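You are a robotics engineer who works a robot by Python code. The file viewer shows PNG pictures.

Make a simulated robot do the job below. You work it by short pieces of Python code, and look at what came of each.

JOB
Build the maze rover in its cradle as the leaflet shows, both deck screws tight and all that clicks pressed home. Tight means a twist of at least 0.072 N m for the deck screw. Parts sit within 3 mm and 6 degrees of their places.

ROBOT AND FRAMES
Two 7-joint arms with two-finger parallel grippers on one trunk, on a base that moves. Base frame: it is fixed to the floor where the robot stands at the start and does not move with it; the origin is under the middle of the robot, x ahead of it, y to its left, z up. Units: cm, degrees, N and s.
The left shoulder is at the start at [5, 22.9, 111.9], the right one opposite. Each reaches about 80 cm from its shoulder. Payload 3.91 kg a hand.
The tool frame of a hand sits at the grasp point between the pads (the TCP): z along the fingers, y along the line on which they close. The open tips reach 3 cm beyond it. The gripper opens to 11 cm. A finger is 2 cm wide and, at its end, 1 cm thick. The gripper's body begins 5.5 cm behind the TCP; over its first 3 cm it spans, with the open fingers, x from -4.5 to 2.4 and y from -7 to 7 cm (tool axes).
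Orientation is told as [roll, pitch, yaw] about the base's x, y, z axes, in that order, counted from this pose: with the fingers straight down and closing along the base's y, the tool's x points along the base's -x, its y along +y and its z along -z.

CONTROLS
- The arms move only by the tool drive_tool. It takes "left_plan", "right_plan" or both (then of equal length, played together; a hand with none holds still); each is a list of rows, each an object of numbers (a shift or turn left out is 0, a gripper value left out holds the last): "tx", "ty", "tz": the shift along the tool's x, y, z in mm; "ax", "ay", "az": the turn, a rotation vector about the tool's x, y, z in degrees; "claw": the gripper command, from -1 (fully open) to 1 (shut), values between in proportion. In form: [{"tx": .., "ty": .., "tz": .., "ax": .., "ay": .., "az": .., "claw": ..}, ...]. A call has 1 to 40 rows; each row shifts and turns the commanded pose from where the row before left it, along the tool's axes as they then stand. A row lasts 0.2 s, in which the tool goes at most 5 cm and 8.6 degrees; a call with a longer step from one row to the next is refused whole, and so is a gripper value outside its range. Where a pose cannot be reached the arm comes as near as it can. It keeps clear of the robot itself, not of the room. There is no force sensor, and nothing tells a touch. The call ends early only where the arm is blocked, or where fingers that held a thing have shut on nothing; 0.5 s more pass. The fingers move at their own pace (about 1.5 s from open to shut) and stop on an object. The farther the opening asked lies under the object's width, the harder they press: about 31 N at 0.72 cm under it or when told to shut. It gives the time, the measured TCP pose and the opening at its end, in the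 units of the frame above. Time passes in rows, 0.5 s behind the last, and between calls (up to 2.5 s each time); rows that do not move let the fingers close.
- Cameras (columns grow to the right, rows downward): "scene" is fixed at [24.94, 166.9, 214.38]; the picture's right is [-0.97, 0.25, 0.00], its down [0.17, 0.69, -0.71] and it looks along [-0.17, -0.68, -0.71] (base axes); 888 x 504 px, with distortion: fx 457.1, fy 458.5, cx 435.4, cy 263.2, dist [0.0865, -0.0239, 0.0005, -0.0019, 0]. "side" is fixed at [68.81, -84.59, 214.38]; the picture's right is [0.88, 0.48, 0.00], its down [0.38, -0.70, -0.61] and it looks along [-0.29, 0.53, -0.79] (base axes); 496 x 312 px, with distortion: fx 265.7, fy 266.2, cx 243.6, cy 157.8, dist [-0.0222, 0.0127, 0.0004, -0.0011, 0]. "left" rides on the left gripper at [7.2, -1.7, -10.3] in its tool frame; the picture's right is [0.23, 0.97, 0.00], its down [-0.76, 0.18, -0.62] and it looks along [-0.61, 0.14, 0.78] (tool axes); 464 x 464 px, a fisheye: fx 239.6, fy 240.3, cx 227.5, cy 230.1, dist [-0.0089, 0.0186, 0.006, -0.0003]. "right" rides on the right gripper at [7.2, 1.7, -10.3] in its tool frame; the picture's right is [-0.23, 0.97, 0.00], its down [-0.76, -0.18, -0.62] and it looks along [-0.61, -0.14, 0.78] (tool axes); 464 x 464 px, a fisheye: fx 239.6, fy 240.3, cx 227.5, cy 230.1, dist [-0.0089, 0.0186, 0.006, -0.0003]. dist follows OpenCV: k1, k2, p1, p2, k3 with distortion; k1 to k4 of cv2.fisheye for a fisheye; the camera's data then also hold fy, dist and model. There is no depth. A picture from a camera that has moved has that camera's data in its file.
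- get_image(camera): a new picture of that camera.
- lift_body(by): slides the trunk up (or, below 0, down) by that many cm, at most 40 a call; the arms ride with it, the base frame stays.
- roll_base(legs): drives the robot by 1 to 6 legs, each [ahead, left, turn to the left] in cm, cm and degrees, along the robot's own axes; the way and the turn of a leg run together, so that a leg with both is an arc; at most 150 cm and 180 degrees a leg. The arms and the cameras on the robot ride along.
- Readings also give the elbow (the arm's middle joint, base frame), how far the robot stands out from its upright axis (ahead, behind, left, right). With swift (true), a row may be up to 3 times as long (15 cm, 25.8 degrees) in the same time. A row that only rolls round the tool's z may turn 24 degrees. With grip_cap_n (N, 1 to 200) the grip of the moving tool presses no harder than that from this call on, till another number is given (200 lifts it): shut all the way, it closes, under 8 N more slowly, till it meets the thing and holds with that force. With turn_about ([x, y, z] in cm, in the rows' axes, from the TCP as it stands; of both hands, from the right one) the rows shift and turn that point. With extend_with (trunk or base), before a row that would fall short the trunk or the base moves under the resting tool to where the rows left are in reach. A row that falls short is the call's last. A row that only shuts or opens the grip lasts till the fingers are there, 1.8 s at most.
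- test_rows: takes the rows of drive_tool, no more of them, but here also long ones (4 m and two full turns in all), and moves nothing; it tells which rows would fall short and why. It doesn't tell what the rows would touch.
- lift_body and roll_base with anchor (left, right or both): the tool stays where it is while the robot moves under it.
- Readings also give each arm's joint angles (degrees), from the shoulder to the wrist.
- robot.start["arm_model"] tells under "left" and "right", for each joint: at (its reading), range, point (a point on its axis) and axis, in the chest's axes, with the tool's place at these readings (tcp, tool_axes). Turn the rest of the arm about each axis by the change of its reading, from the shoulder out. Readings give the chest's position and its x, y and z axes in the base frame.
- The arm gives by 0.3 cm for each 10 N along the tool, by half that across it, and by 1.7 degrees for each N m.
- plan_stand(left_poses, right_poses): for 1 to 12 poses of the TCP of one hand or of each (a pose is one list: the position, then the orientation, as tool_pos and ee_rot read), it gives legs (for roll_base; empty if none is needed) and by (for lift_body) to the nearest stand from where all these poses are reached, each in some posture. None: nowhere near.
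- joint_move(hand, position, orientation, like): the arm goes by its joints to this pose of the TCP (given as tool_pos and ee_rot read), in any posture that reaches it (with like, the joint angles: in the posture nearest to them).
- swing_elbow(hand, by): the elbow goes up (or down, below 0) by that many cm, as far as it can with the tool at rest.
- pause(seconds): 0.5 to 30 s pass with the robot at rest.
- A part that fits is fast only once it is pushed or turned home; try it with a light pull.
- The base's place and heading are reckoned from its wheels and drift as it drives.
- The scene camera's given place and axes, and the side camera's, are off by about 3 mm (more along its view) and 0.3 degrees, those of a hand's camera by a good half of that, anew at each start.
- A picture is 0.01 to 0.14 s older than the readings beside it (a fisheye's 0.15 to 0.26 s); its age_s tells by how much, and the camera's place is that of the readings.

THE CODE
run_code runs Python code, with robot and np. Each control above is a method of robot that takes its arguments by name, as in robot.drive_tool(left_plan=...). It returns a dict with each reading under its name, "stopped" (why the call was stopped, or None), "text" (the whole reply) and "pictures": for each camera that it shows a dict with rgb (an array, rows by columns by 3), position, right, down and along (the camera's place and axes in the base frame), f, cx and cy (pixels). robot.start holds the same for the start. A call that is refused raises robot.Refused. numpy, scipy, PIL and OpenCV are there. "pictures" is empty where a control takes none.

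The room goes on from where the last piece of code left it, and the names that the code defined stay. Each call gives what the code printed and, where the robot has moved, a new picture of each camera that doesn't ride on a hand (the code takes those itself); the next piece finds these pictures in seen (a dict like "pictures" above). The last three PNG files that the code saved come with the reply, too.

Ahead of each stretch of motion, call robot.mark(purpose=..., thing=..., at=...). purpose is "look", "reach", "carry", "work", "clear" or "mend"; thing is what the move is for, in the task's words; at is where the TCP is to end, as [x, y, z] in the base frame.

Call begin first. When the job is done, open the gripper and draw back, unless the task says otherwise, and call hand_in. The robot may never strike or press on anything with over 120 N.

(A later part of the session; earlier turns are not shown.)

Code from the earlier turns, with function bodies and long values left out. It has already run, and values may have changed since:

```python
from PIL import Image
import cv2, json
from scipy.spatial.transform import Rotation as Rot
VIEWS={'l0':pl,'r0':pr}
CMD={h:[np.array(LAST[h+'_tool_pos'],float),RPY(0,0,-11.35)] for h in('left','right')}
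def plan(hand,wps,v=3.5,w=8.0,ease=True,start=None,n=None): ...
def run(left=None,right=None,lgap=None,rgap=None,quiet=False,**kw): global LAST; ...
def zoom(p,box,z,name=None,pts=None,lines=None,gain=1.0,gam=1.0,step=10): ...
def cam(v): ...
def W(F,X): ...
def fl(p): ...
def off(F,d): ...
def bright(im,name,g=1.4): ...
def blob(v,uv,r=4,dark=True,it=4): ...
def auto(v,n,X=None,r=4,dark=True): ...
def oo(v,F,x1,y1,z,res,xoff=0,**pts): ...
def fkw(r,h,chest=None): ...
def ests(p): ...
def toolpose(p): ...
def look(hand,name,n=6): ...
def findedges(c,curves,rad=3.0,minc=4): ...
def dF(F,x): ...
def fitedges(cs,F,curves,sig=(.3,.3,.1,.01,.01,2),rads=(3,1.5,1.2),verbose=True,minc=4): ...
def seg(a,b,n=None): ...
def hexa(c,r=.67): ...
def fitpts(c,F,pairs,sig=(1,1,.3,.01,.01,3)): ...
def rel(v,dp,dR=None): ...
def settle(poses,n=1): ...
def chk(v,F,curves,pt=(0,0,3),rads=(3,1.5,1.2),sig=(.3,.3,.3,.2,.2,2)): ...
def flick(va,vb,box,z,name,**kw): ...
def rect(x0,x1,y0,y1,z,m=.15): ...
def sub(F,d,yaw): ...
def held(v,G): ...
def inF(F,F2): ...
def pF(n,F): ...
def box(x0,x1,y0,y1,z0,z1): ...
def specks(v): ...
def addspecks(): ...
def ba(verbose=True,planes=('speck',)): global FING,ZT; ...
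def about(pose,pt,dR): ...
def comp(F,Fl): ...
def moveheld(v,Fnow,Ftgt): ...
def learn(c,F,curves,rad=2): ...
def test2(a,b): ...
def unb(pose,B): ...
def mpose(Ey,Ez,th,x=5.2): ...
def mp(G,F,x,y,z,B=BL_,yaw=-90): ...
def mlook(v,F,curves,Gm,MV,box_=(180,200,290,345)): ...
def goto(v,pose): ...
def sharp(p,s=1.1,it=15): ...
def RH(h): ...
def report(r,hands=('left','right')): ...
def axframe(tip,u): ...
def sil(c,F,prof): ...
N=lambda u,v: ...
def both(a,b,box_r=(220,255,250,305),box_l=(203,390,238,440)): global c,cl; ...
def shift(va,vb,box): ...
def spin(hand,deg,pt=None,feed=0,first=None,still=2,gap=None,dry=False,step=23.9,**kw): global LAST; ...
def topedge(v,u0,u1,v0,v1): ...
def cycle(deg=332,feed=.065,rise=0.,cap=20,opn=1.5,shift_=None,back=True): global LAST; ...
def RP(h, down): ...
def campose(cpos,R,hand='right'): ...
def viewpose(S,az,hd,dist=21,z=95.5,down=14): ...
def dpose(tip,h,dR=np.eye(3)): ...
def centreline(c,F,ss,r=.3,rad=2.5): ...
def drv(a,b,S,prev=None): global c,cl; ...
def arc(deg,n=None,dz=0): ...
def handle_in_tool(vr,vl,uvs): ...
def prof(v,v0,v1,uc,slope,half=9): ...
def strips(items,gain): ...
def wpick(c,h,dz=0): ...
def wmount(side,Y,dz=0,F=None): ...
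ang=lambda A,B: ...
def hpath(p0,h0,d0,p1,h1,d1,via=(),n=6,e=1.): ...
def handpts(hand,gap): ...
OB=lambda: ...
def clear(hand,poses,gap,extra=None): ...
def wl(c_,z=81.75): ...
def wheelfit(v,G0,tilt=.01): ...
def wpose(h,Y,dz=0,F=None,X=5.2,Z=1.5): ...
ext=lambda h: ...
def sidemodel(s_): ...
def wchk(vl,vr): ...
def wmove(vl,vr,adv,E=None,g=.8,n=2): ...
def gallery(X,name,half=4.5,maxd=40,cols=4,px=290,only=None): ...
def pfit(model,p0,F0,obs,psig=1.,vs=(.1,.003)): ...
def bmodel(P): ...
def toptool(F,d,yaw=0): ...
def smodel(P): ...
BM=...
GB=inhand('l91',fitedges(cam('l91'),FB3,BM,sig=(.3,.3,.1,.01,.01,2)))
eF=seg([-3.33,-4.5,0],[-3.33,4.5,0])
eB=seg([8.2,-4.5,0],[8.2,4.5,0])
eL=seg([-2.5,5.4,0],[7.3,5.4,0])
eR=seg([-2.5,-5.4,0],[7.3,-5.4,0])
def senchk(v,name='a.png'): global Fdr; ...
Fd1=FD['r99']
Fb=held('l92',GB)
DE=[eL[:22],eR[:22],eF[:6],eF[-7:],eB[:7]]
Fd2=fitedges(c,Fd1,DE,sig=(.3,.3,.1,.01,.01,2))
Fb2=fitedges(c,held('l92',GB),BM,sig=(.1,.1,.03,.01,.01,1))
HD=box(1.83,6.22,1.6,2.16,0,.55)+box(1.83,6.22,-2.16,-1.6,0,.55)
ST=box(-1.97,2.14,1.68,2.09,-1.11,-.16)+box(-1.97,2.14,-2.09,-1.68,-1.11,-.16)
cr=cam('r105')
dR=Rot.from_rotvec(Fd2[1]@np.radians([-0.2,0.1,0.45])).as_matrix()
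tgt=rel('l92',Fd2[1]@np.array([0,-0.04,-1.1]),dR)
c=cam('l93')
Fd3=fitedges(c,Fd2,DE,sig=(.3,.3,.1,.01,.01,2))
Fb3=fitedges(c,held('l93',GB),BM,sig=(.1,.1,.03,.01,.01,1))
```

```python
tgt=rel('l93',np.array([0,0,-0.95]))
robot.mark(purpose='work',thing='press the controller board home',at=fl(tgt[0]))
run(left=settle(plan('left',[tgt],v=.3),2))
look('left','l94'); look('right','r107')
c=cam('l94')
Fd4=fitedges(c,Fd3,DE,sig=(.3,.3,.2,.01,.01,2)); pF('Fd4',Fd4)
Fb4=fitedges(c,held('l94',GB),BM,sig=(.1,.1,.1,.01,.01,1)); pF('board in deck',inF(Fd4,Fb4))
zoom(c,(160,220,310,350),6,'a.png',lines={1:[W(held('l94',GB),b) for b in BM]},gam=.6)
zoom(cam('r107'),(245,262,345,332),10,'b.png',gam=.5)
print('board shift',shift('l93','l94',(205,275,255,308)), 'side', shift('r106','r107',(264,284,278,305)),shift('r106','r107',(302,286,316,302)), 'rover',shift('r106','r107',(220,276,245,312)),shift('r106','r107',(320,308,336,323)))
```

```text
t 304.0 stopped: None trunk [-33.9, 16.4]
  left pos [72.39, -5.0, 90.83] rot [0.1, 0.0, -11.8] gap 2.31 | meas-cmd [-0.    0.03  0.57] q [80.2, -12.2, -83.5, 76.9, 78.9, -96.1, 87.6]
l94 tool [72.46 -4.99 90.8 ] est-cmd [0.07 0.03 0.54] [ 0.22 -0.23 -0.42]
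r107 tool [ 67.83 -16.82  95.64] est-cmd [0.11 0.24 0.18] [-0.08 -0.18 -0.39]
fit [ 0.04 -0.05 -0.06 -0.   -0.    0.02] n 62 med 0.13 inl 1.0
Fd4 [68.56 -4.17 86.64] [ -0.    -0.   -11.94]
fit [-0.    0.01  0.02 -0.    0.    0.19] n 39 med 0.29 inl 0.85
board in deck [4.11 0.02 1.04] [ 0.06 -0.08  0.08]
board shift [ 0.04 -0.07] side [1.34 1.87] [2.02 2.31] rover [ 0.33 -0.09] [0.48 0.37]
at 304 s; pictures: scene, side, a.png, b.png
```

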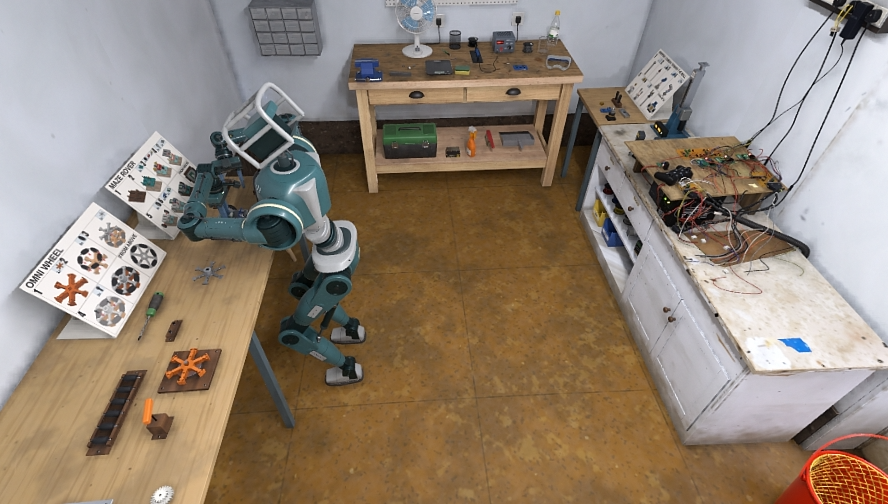

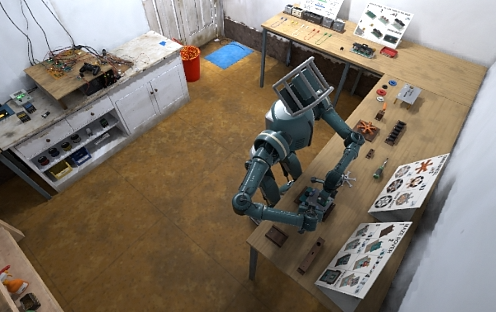

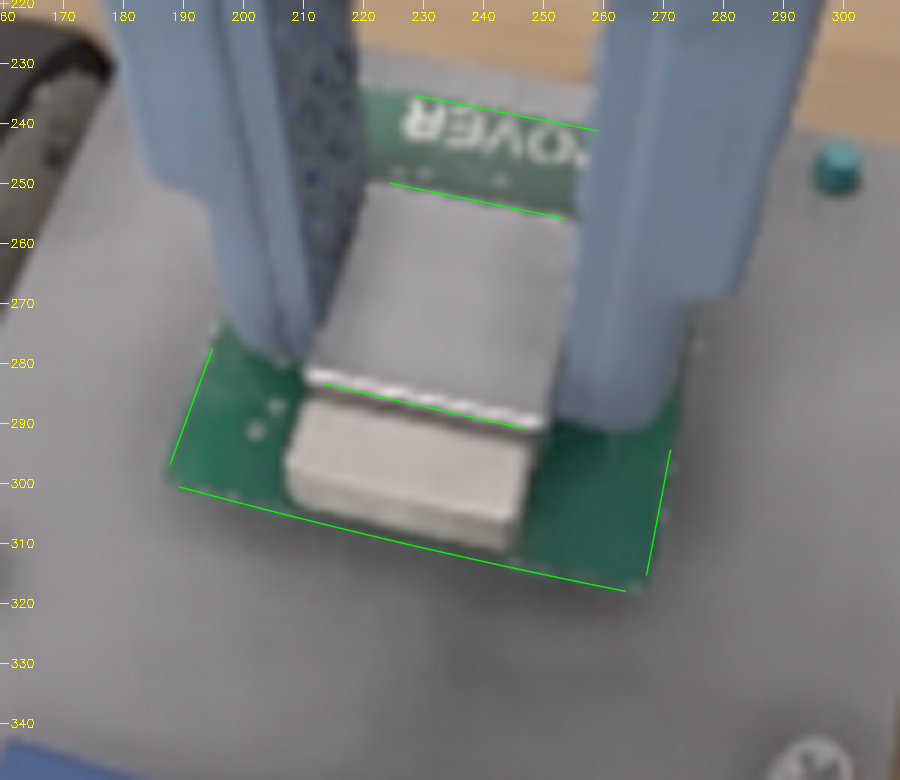

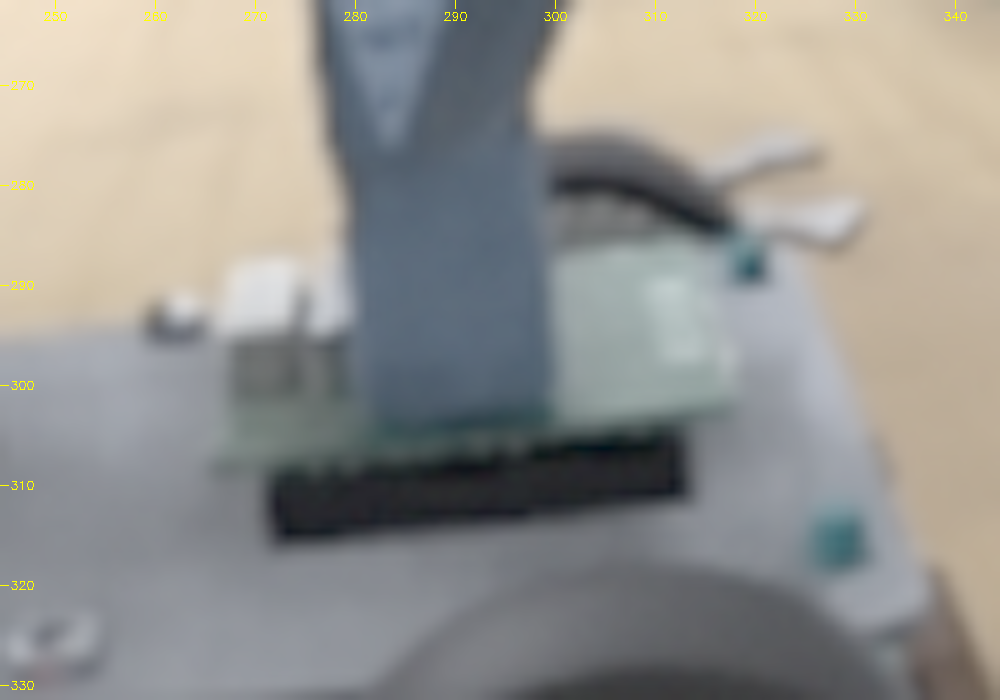

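```python
tgt=rel('l94',np.array([0,0,1.1]))
robot.mark(purpose='work',thing='light pull on the controller board',at=fl(tgt[0]))
run(left=settle(plan('left',[tgt],v=.35),2))
look('left','l95'); look('right','r108')
c=cam('l95')
Fd5=fitedges(c,off(Fd4,[0,0,.2]),DE,sig=(.3,.3,.3,1,1,2)); pF('Fd5',Fd5)
Fb5=fitedges(c,held('l95',GB),BM,sig=(.1,.1,.1,.01,.01,1)); pF('board in deck',inF(Fd5,Fb5))
zoom(c,(110,200,360,430),4,'a.png',gam=.6)
zoom(cam('r108'),(245,262,345,332),10,'b.png',gam=.5)
print('board shift',shift('l94','l95',(205,275,255,308)),'deck in l',shift('l94','l95',(290,238,312,258)), 'side', shift('r107','r108',(265,286,279,307)),shift('r107','r108',(303,288,317,304)), 'rover',shift('r107','r108',(220,276,245,312)),shift('r107','r108',(320,308,336,323)))
```

```text
t 305.5 stopped: None trunk [-33.9, 16.4]
  left pos [72.44, -5.06, 91.03] rot [0.0, -0.1, -11.8] gap 2.31 | meas-cmd [ 0.05 -0.03 -0.33] q [80.4, -12.2, -83.4, 77.2, 78.8, -96.3, 87.9]
l95 tool [72.42 -5.05 90.99] est-cmd [ 0.02 -0.02 -0.37] [ 0.22 -0.45 -0.46]
r108 tool [ 67.91 -16.9   95.7 ] est-cmd [0.18 0.16 0.24] [-0.04 -0.16 -0.36]
fit [-0.01 -0.05 -0.04  0.05 -0.4  -0.11] n 62 med 0.13 inl 1.0
Fd5 [68.54 -4.22 86.81] [  0.05  -0.4  -12.04]
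fit [0.   0.   0.02 0.   0.   0.16] n 39 med 0.31 inl 0.82
board in deck [4.12 0.02 1.03] [0.06 0.11 0.12]
board shift [0.03 0.01] deck in l [0.04 0.  ] side [-0.89 -0.59] [-0.92 -0.72] rover [-0.68  0.28] [-0.78 -0.7 ]
at 306 s; pictures: scene, side, a.png, b.png
```

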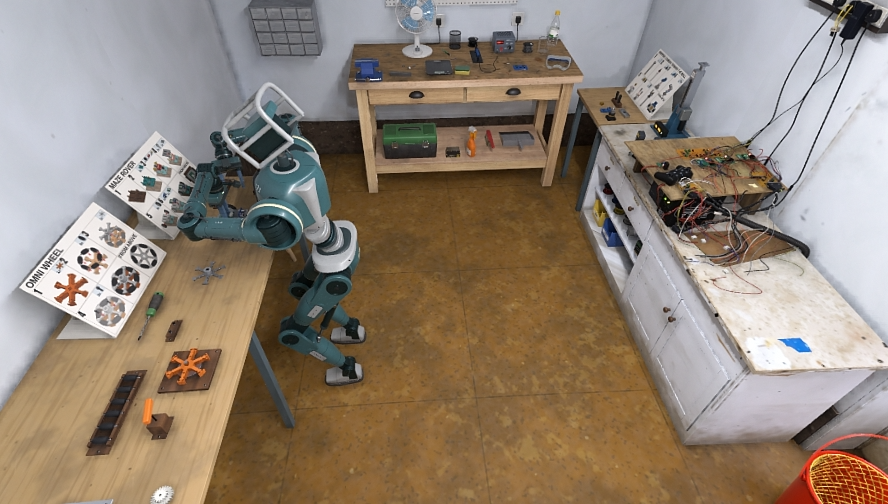

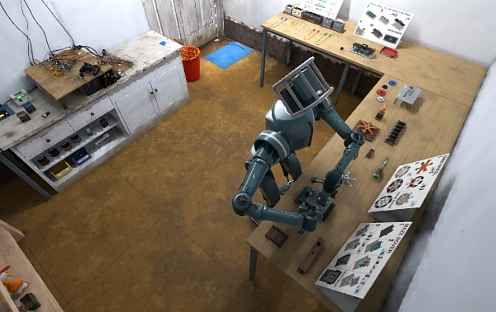

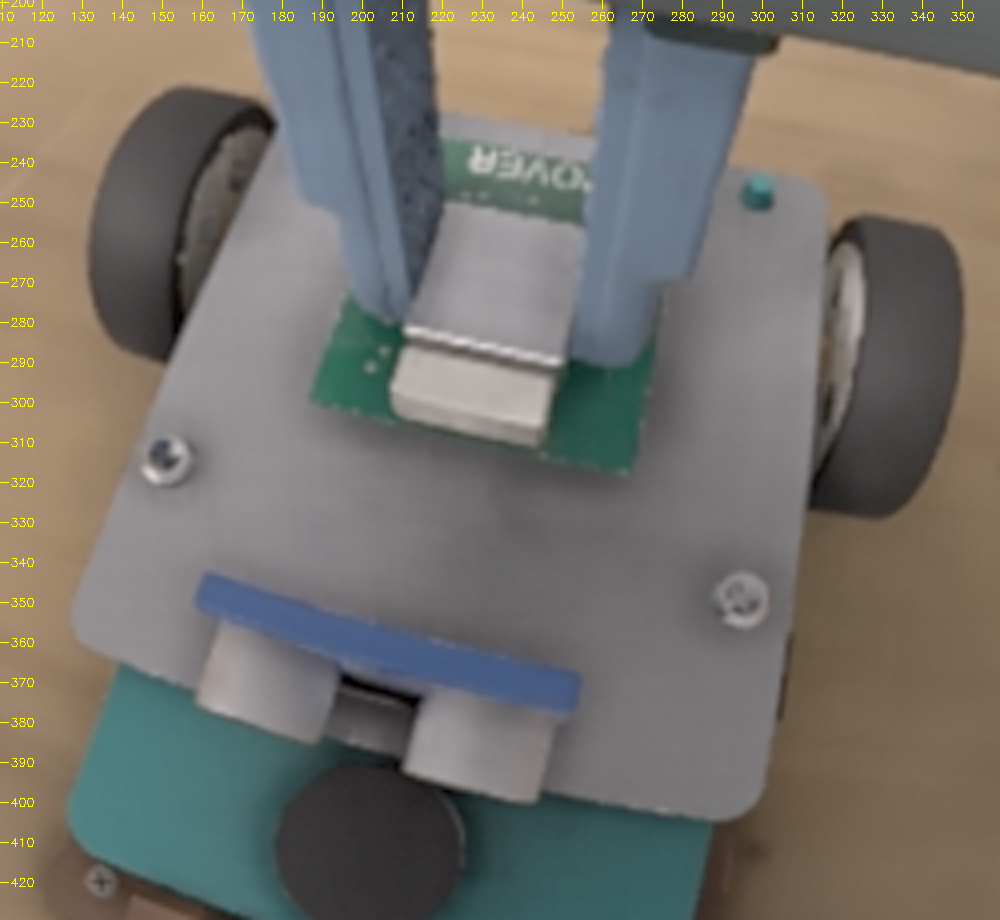

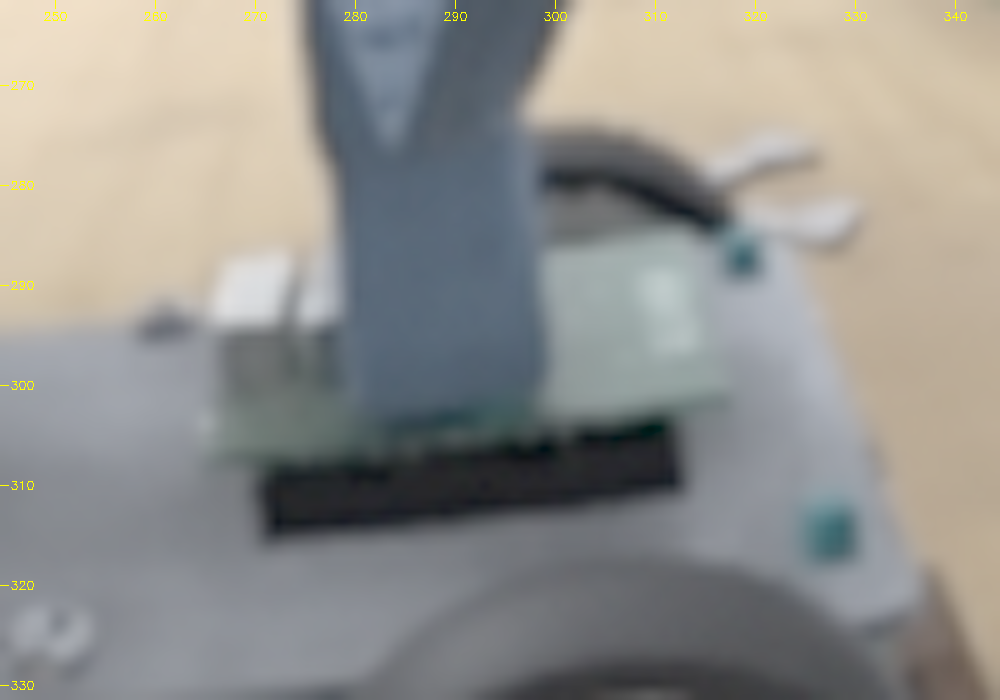

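```python
p0,R0=CMD['left']; pr,Rr=CMD['right']
dn=(p0+[0,0,-0.5],R0)
A=settle(plan('left',[dn],v=.35),1)
nA=len(A)
A=A+[A[-1]]   # opening row
B=plan('left',[(dn[0]+[0,0,5],R0),(dn[0]+[-0.5,1.5,10],R0),(dn[0]+[-1.5,5,14],R0)],start=dn,v=2.5)
PL=A+settle(B,1)
Br=plan('right',[(pr+[-0.5,-5,2],Rr),(pr+[-1,-10,6],Rr)],n=len(B))
PR=[(pr,Rr)]*len(A)+settle(Br,1)
print(nA,len(PL),len(PR))
print(test2(PL,PR))
print(clear('left',B,4),clear('right',Br,10))
```

```text
4 14 14
every row is in reach
True
left clearances {'deck': (1.3, 0)}
right clearances {}
None None
at 306 s; pictures: scene, side
```

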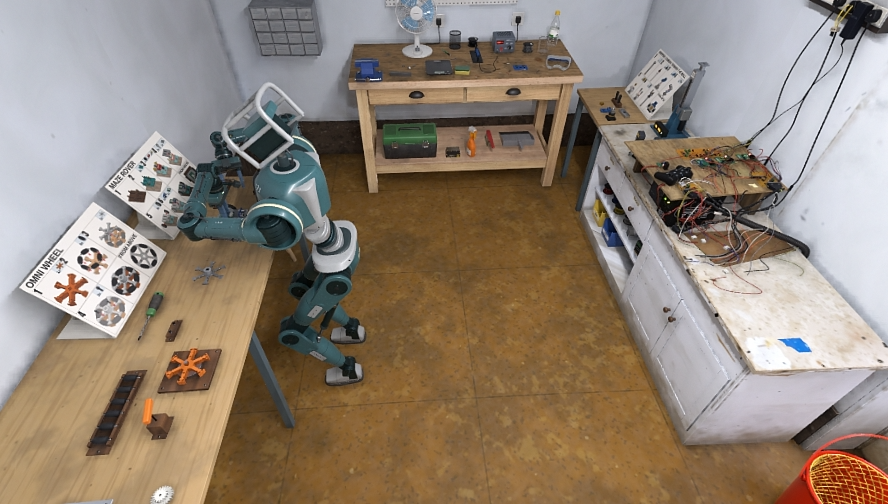

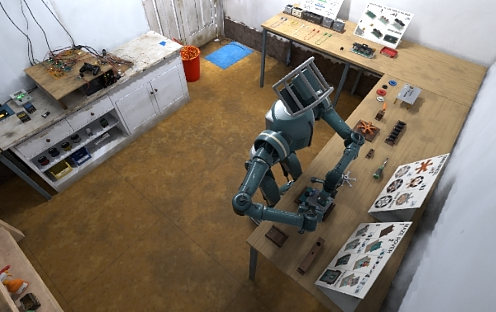

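```python
robot.mark(purpose='clear',thing='let go of the controller board',at=fl(dn[0]))
run(left=A,lgap={nA:4.0})
look('left','l96'); look('right','r109')
c=cam('l96')
Fd6=fitedges(c,Fd3,DE,sig=(.3,.3,.3,1,1,2)); pF('Fd6',Fd6)
Fb6=fitedges(c,held('l96',GB),BM,sig=(.2,.2,.1,.01,.01,1)); pF('board in deck',inF(Fd6,Fb6))
zoom(c,(110,200,360,430),4,'a.png',gam=.6)
zoom(cam('r109'),(160,240,380,400),5,'b.png',gam=.6)
print('vs pressed: board', shift('r107','r109',(265,286,279,307)),shift('r107','r109',(303,288,317,304)), 'rover',shift('r107','r109',(220,276,245,312)),shift('r107','r109',(320,308,336,323)))
print('vs before: rover',shift('r105','r109',(220,276,245,312)),shift('r105','r109',(320,308,336,323)),'bg',shift('r105','r109',(335,245,360,265)))
```

```text
t 306.8 stopped: None trunk [-33.9, 16.4]
  left pos [72.26, -5.03, 90.81] rot [-0.2, 0.0, -11.7] gap 3.98 | meas-cmd [-0.13 -0.   -0.05] q [80.1, -12.2, -83.4, 77.3, 78.7, -96.1, 88.0]
l96 tool [72.3  -5.03 90.85] est-cmd [-0.09 -0.   -0.01] [ 0.06 -0.21 -0.38]
r109 tool [ 67.89 -16.88  95.67] est-cmd [0.17 0.17 0.21] [-0.04 -0.22 -0.33]
fit [ 0.03 -0.06 -0.01 -0.23 -0.48  0.14] n 58 med 0.09 inl 1.0
Fd6 [68.55 -4.18 86.7 ] [ -0.23  -0.48 -11.82]
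fit [0.13 0.08 0.05 0.   0.   0.36] n 41 med 0.27 inl 0.88
board in deck [4.11 0.01 1.02] [0.13 0.39 0.17]
vs pressed: board [-0.73  0.01] [-0.68  0.02] rover [-0.35  0.07] [-0.48 -0.33]
vs before: rover [-0.28 -0.02] [-0.11  0.08] bg [-0.04 -0.1 ]
at 307 s; pictures: scene, side, a.png, b.png
```

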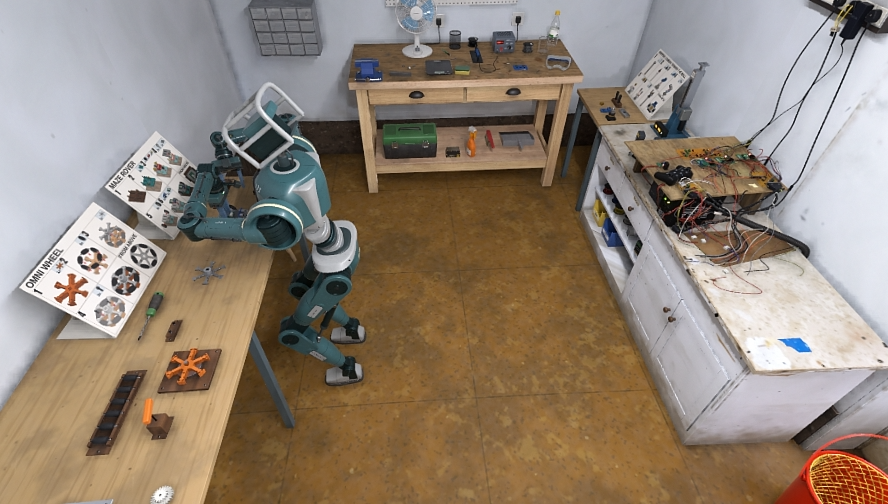

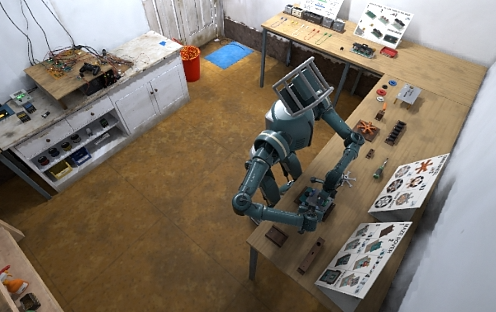

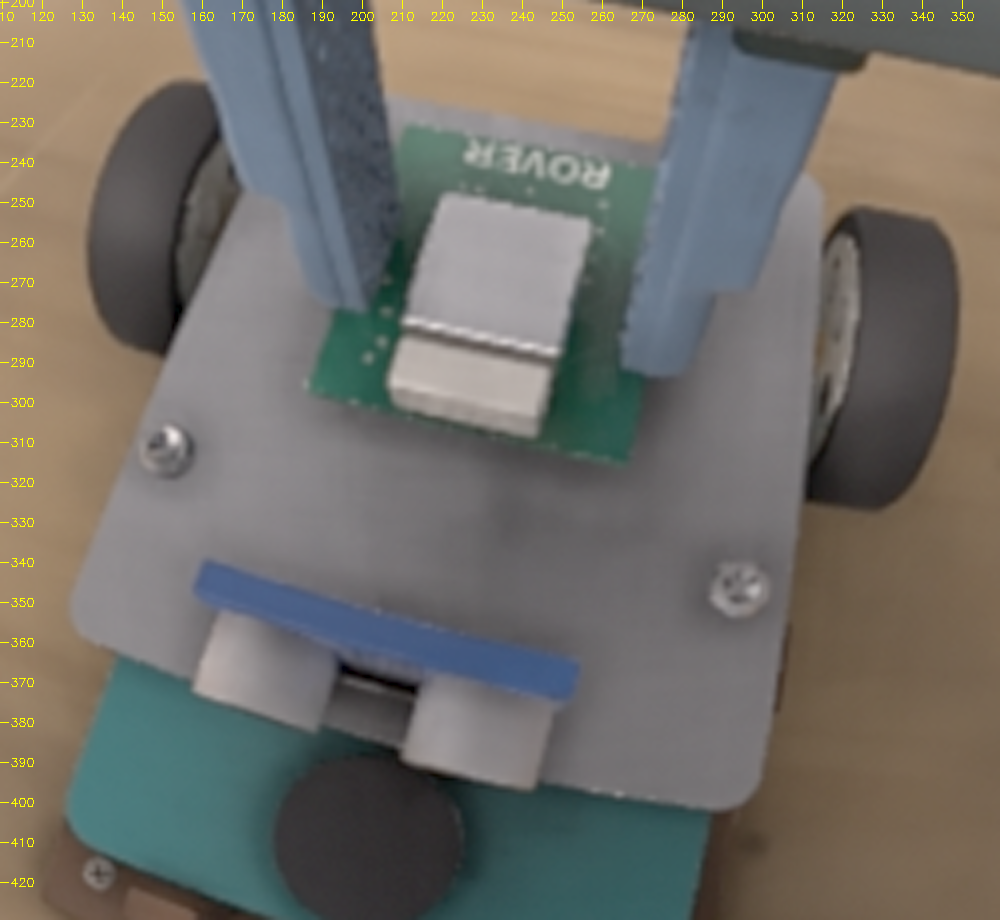

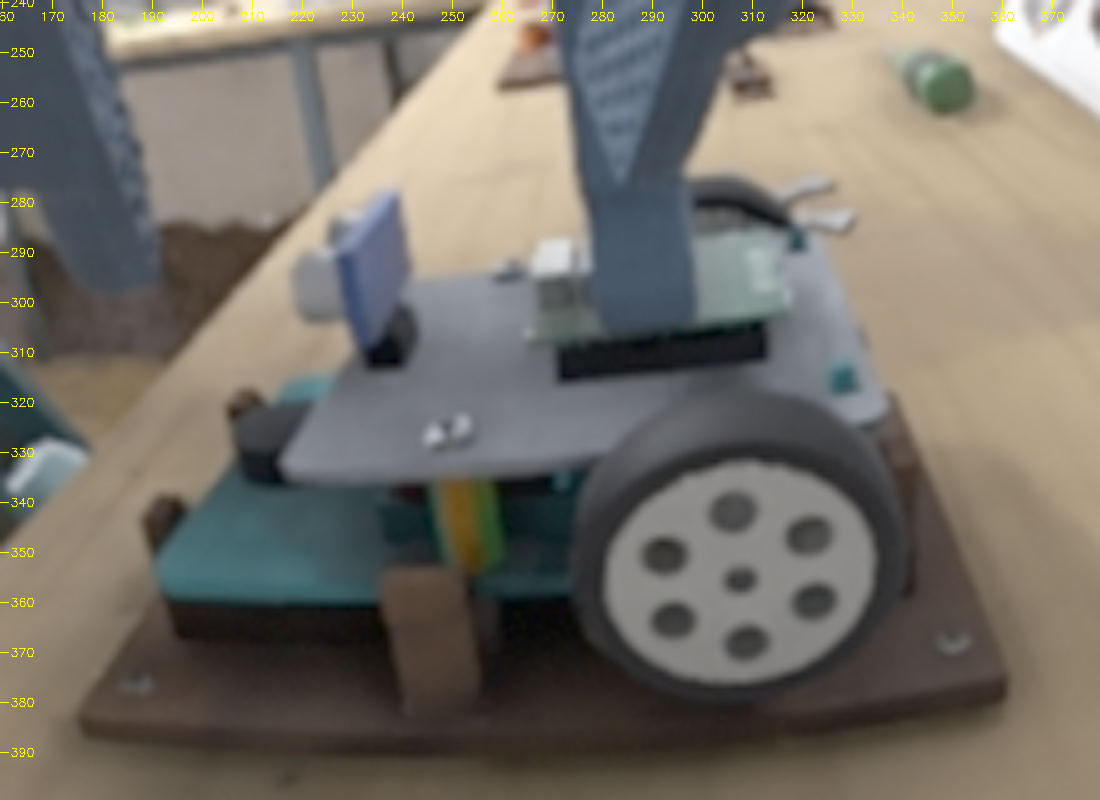

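```python
robot.mark(purpose='clear',thing='draw both hands back from the maze rover',at=fl(B[-1][0]))
run(left=settle(B,2),right=settle(Br,2),lgap={2:11.0},rgap={2:11.0})
look('left','l97'); look('right','r110')
zoom(cam('l97'),(0,0,464,464),2,'a.png',gam=.8,step=40)
zoom(cam('r110'),(0,0,464,464),2,'b.png',gam=.8,step=40)
print([k for k in VIEWS][:30])
```

```text
t 308.9 stopped: None trunk [-33.9, 16.4]
  left pos [70.89, 0.02, 104.71] rot [-0.1, -0.1, -11.6] gap 11.01 | meas-cmd [-0.    0.05 -0.15] q [100.6, -4.3, -78.7, 88.2, 100.3, -100.6, 94.2]
  right pos [66.72, -26.83, 101.79] rot [-0.2, -47.9, 99.7] gap 10.97 | meas-cmd [-0.01  0.23  0.33] q [66.9, 81.1, -58.7, 90.4, -44.9, 105.0, 87.6]
l97 tool [ 70.89  -0.01 104.76] est-cmd [-0.    0.02 -0.1 ] [ 0.12 -0.39 -0.3 ]
r110 tool [ 66.72 -26.81 101.75] est-cmd [-0.01  0.24  0.29] [-0.04 -0.2  -0.46]
['l0', 'r0', 'l1', 'r1', 'r2', 'l2', 'r3', 'l3', 'r4', 'l4', 'l5', 'l6', 'l7', 'r5', 'r6', 'r7', 'r8', 'r9', 'l8', 'r10', 'r11', 'r12', 'r13', 'r14', 'l9', 'r15', 'l10', 'r16', 'r17', 'r18']
at 309 s; pictures: scene, side, a.png, b.png
```

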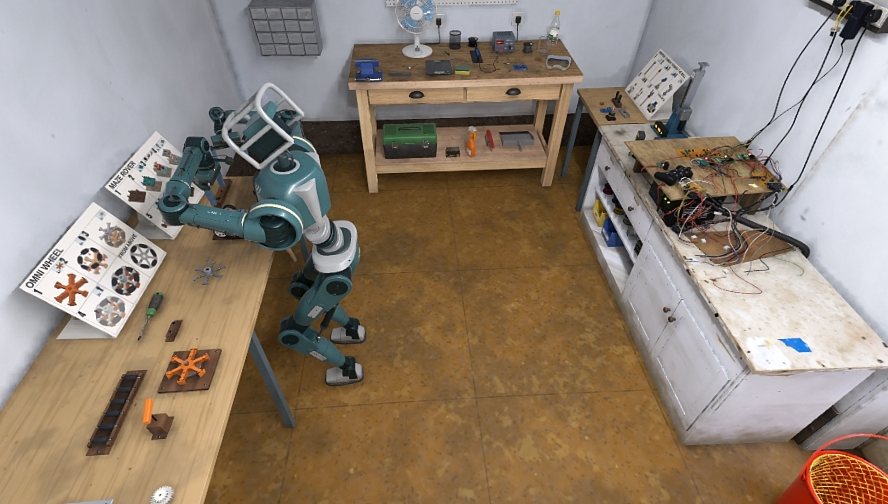

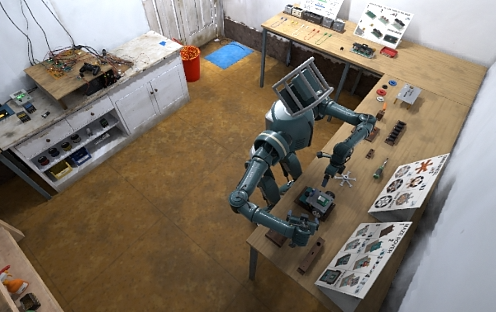

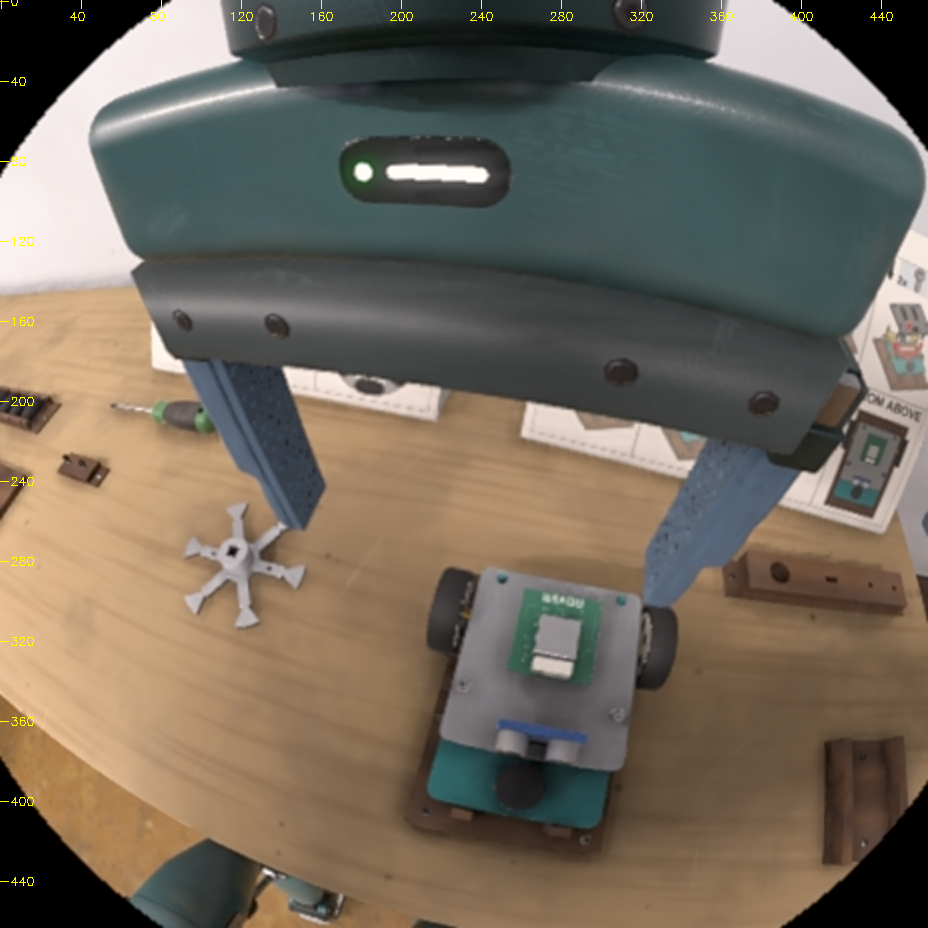

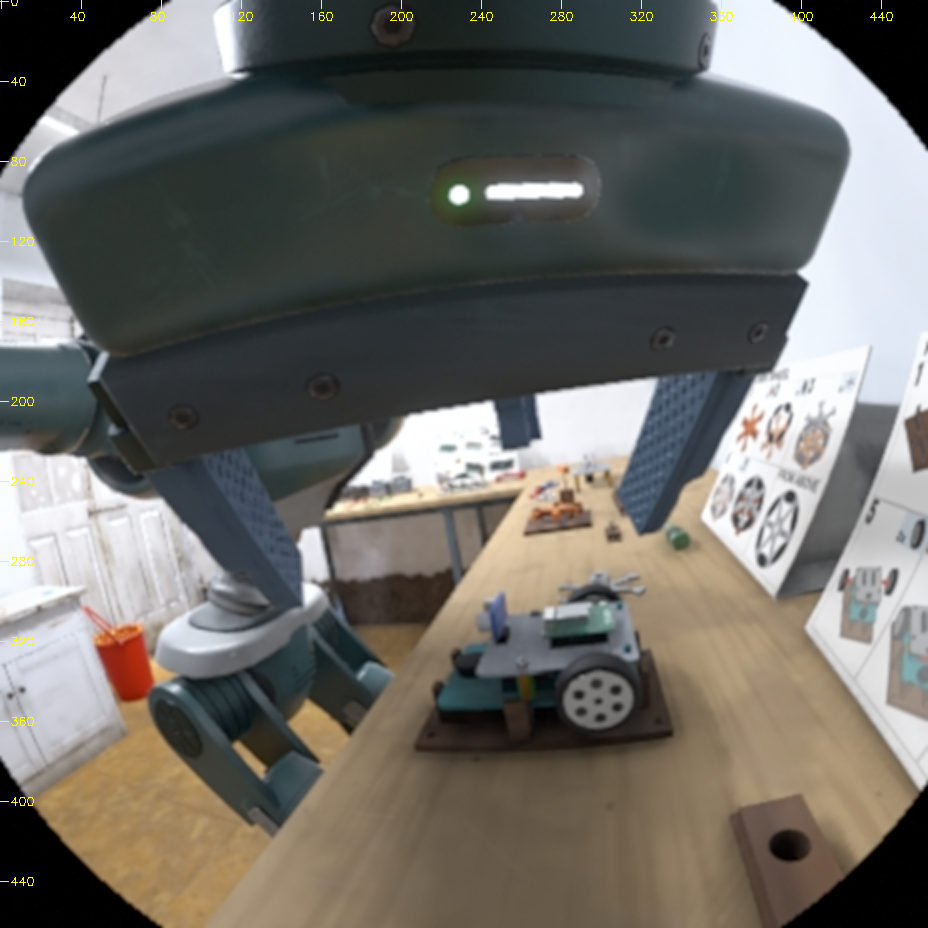

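```python
c=cam('l97')
a=zoom(c,(400,190,464,270),9,gam=.8); b=zoom(c,(195,275,345,435),4.5,gam=.8,step=20)
Image.fromarray(np.hstack([a[:720],b[:720]])).save('a.png')
s0=robot.start['pictures']['scene']['rgb']; s1=robot.get_image(camera='scene')['pictures']['scene']['rgb']
Image.fromarray(cv2.resize(np.hstack([s0[120:504,0:300],s1[120:504,0:300]]),None,fx=2.2,fy=2.2,interpolation=cv2.INTER_CUBIC)).save('b.png')
s0=robot.start['pictures']['side']['rgb']; s1=robot.get_image(camera='side')['pictures']['side']['rgb']
Image.fromarray(cv2.resize(np.hstack([s0[60:312,235:460],s1[60:312,235:460]]),None,fx=3.2,fy=3.2,interpolation=cv2.INTER_CUBIC)).save('c.png')
```

```text
at 309 s; pictures: a.png, b.png, c.png
```

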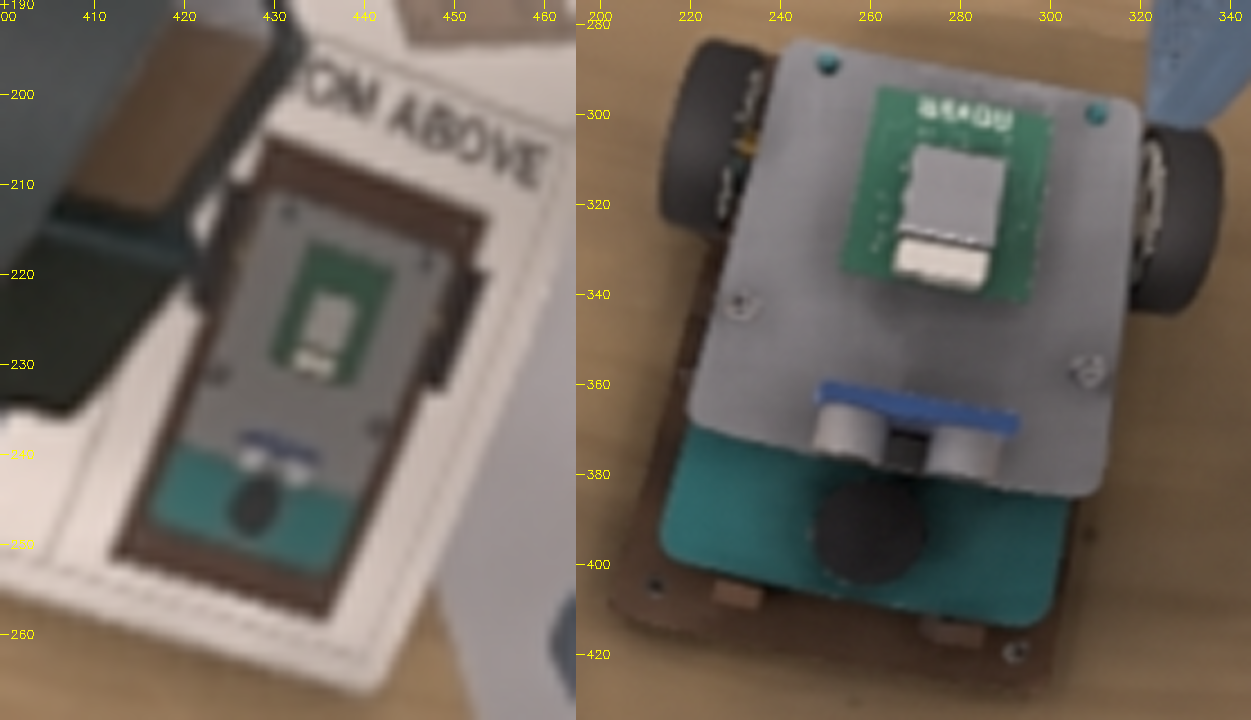

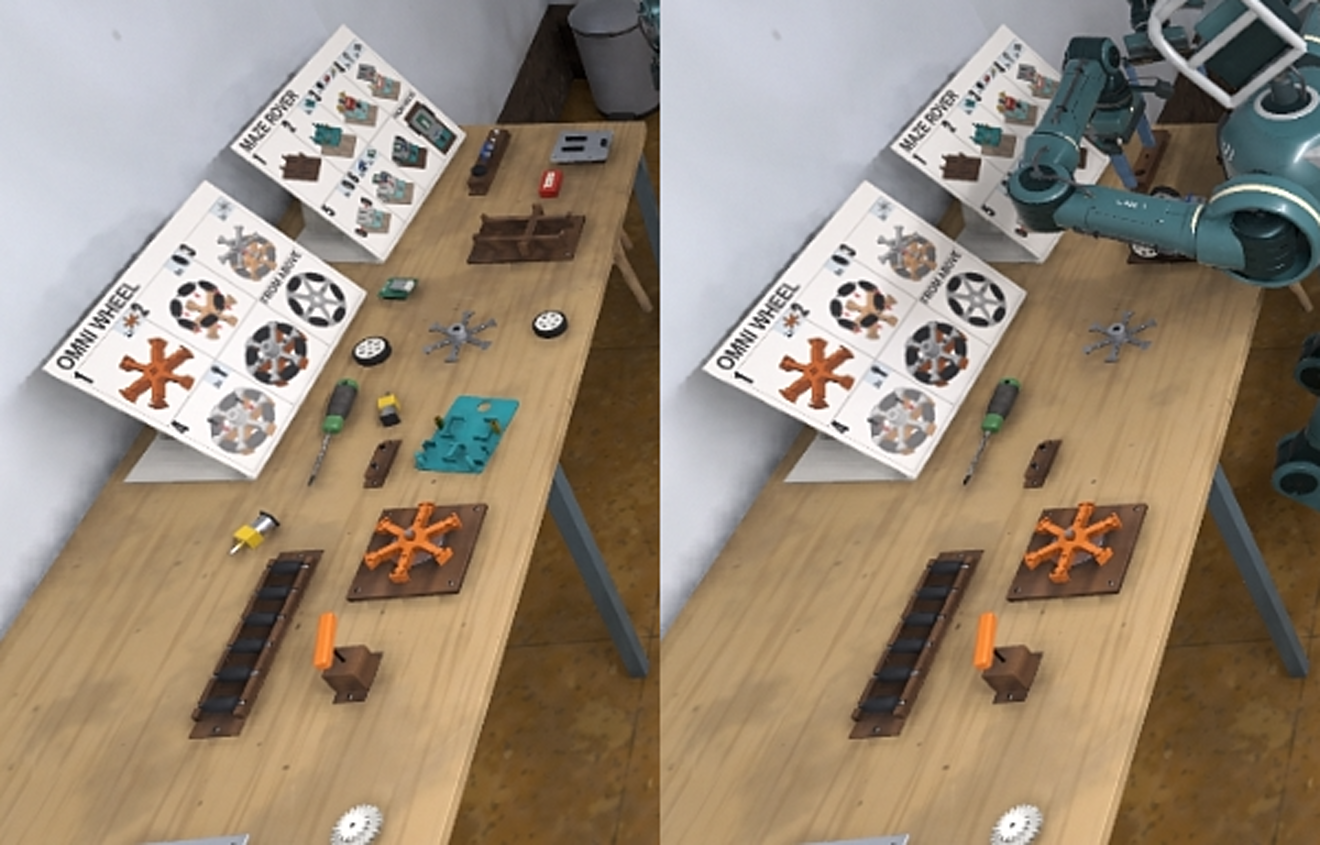

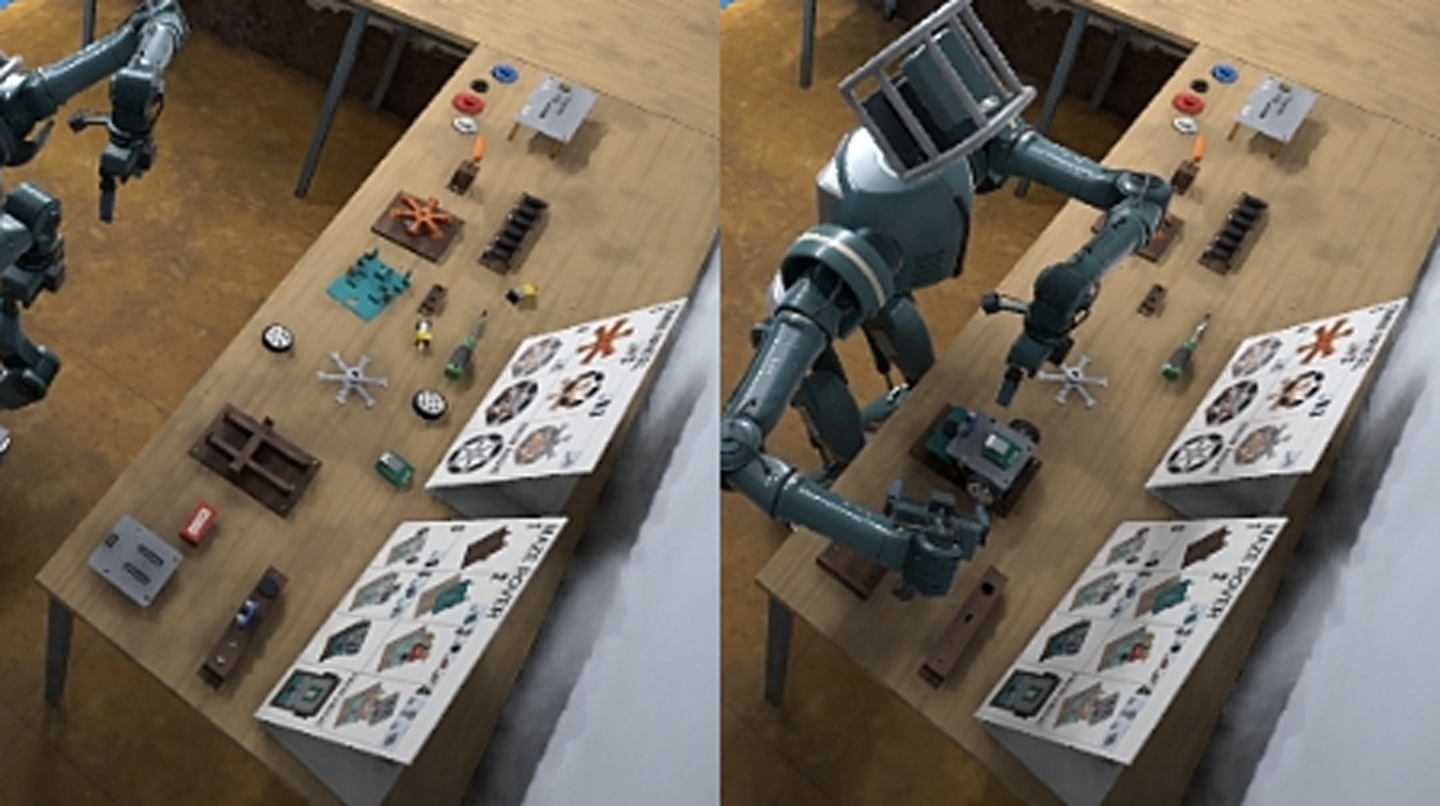

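Request:
hand_in()

```text
Handed in.
```

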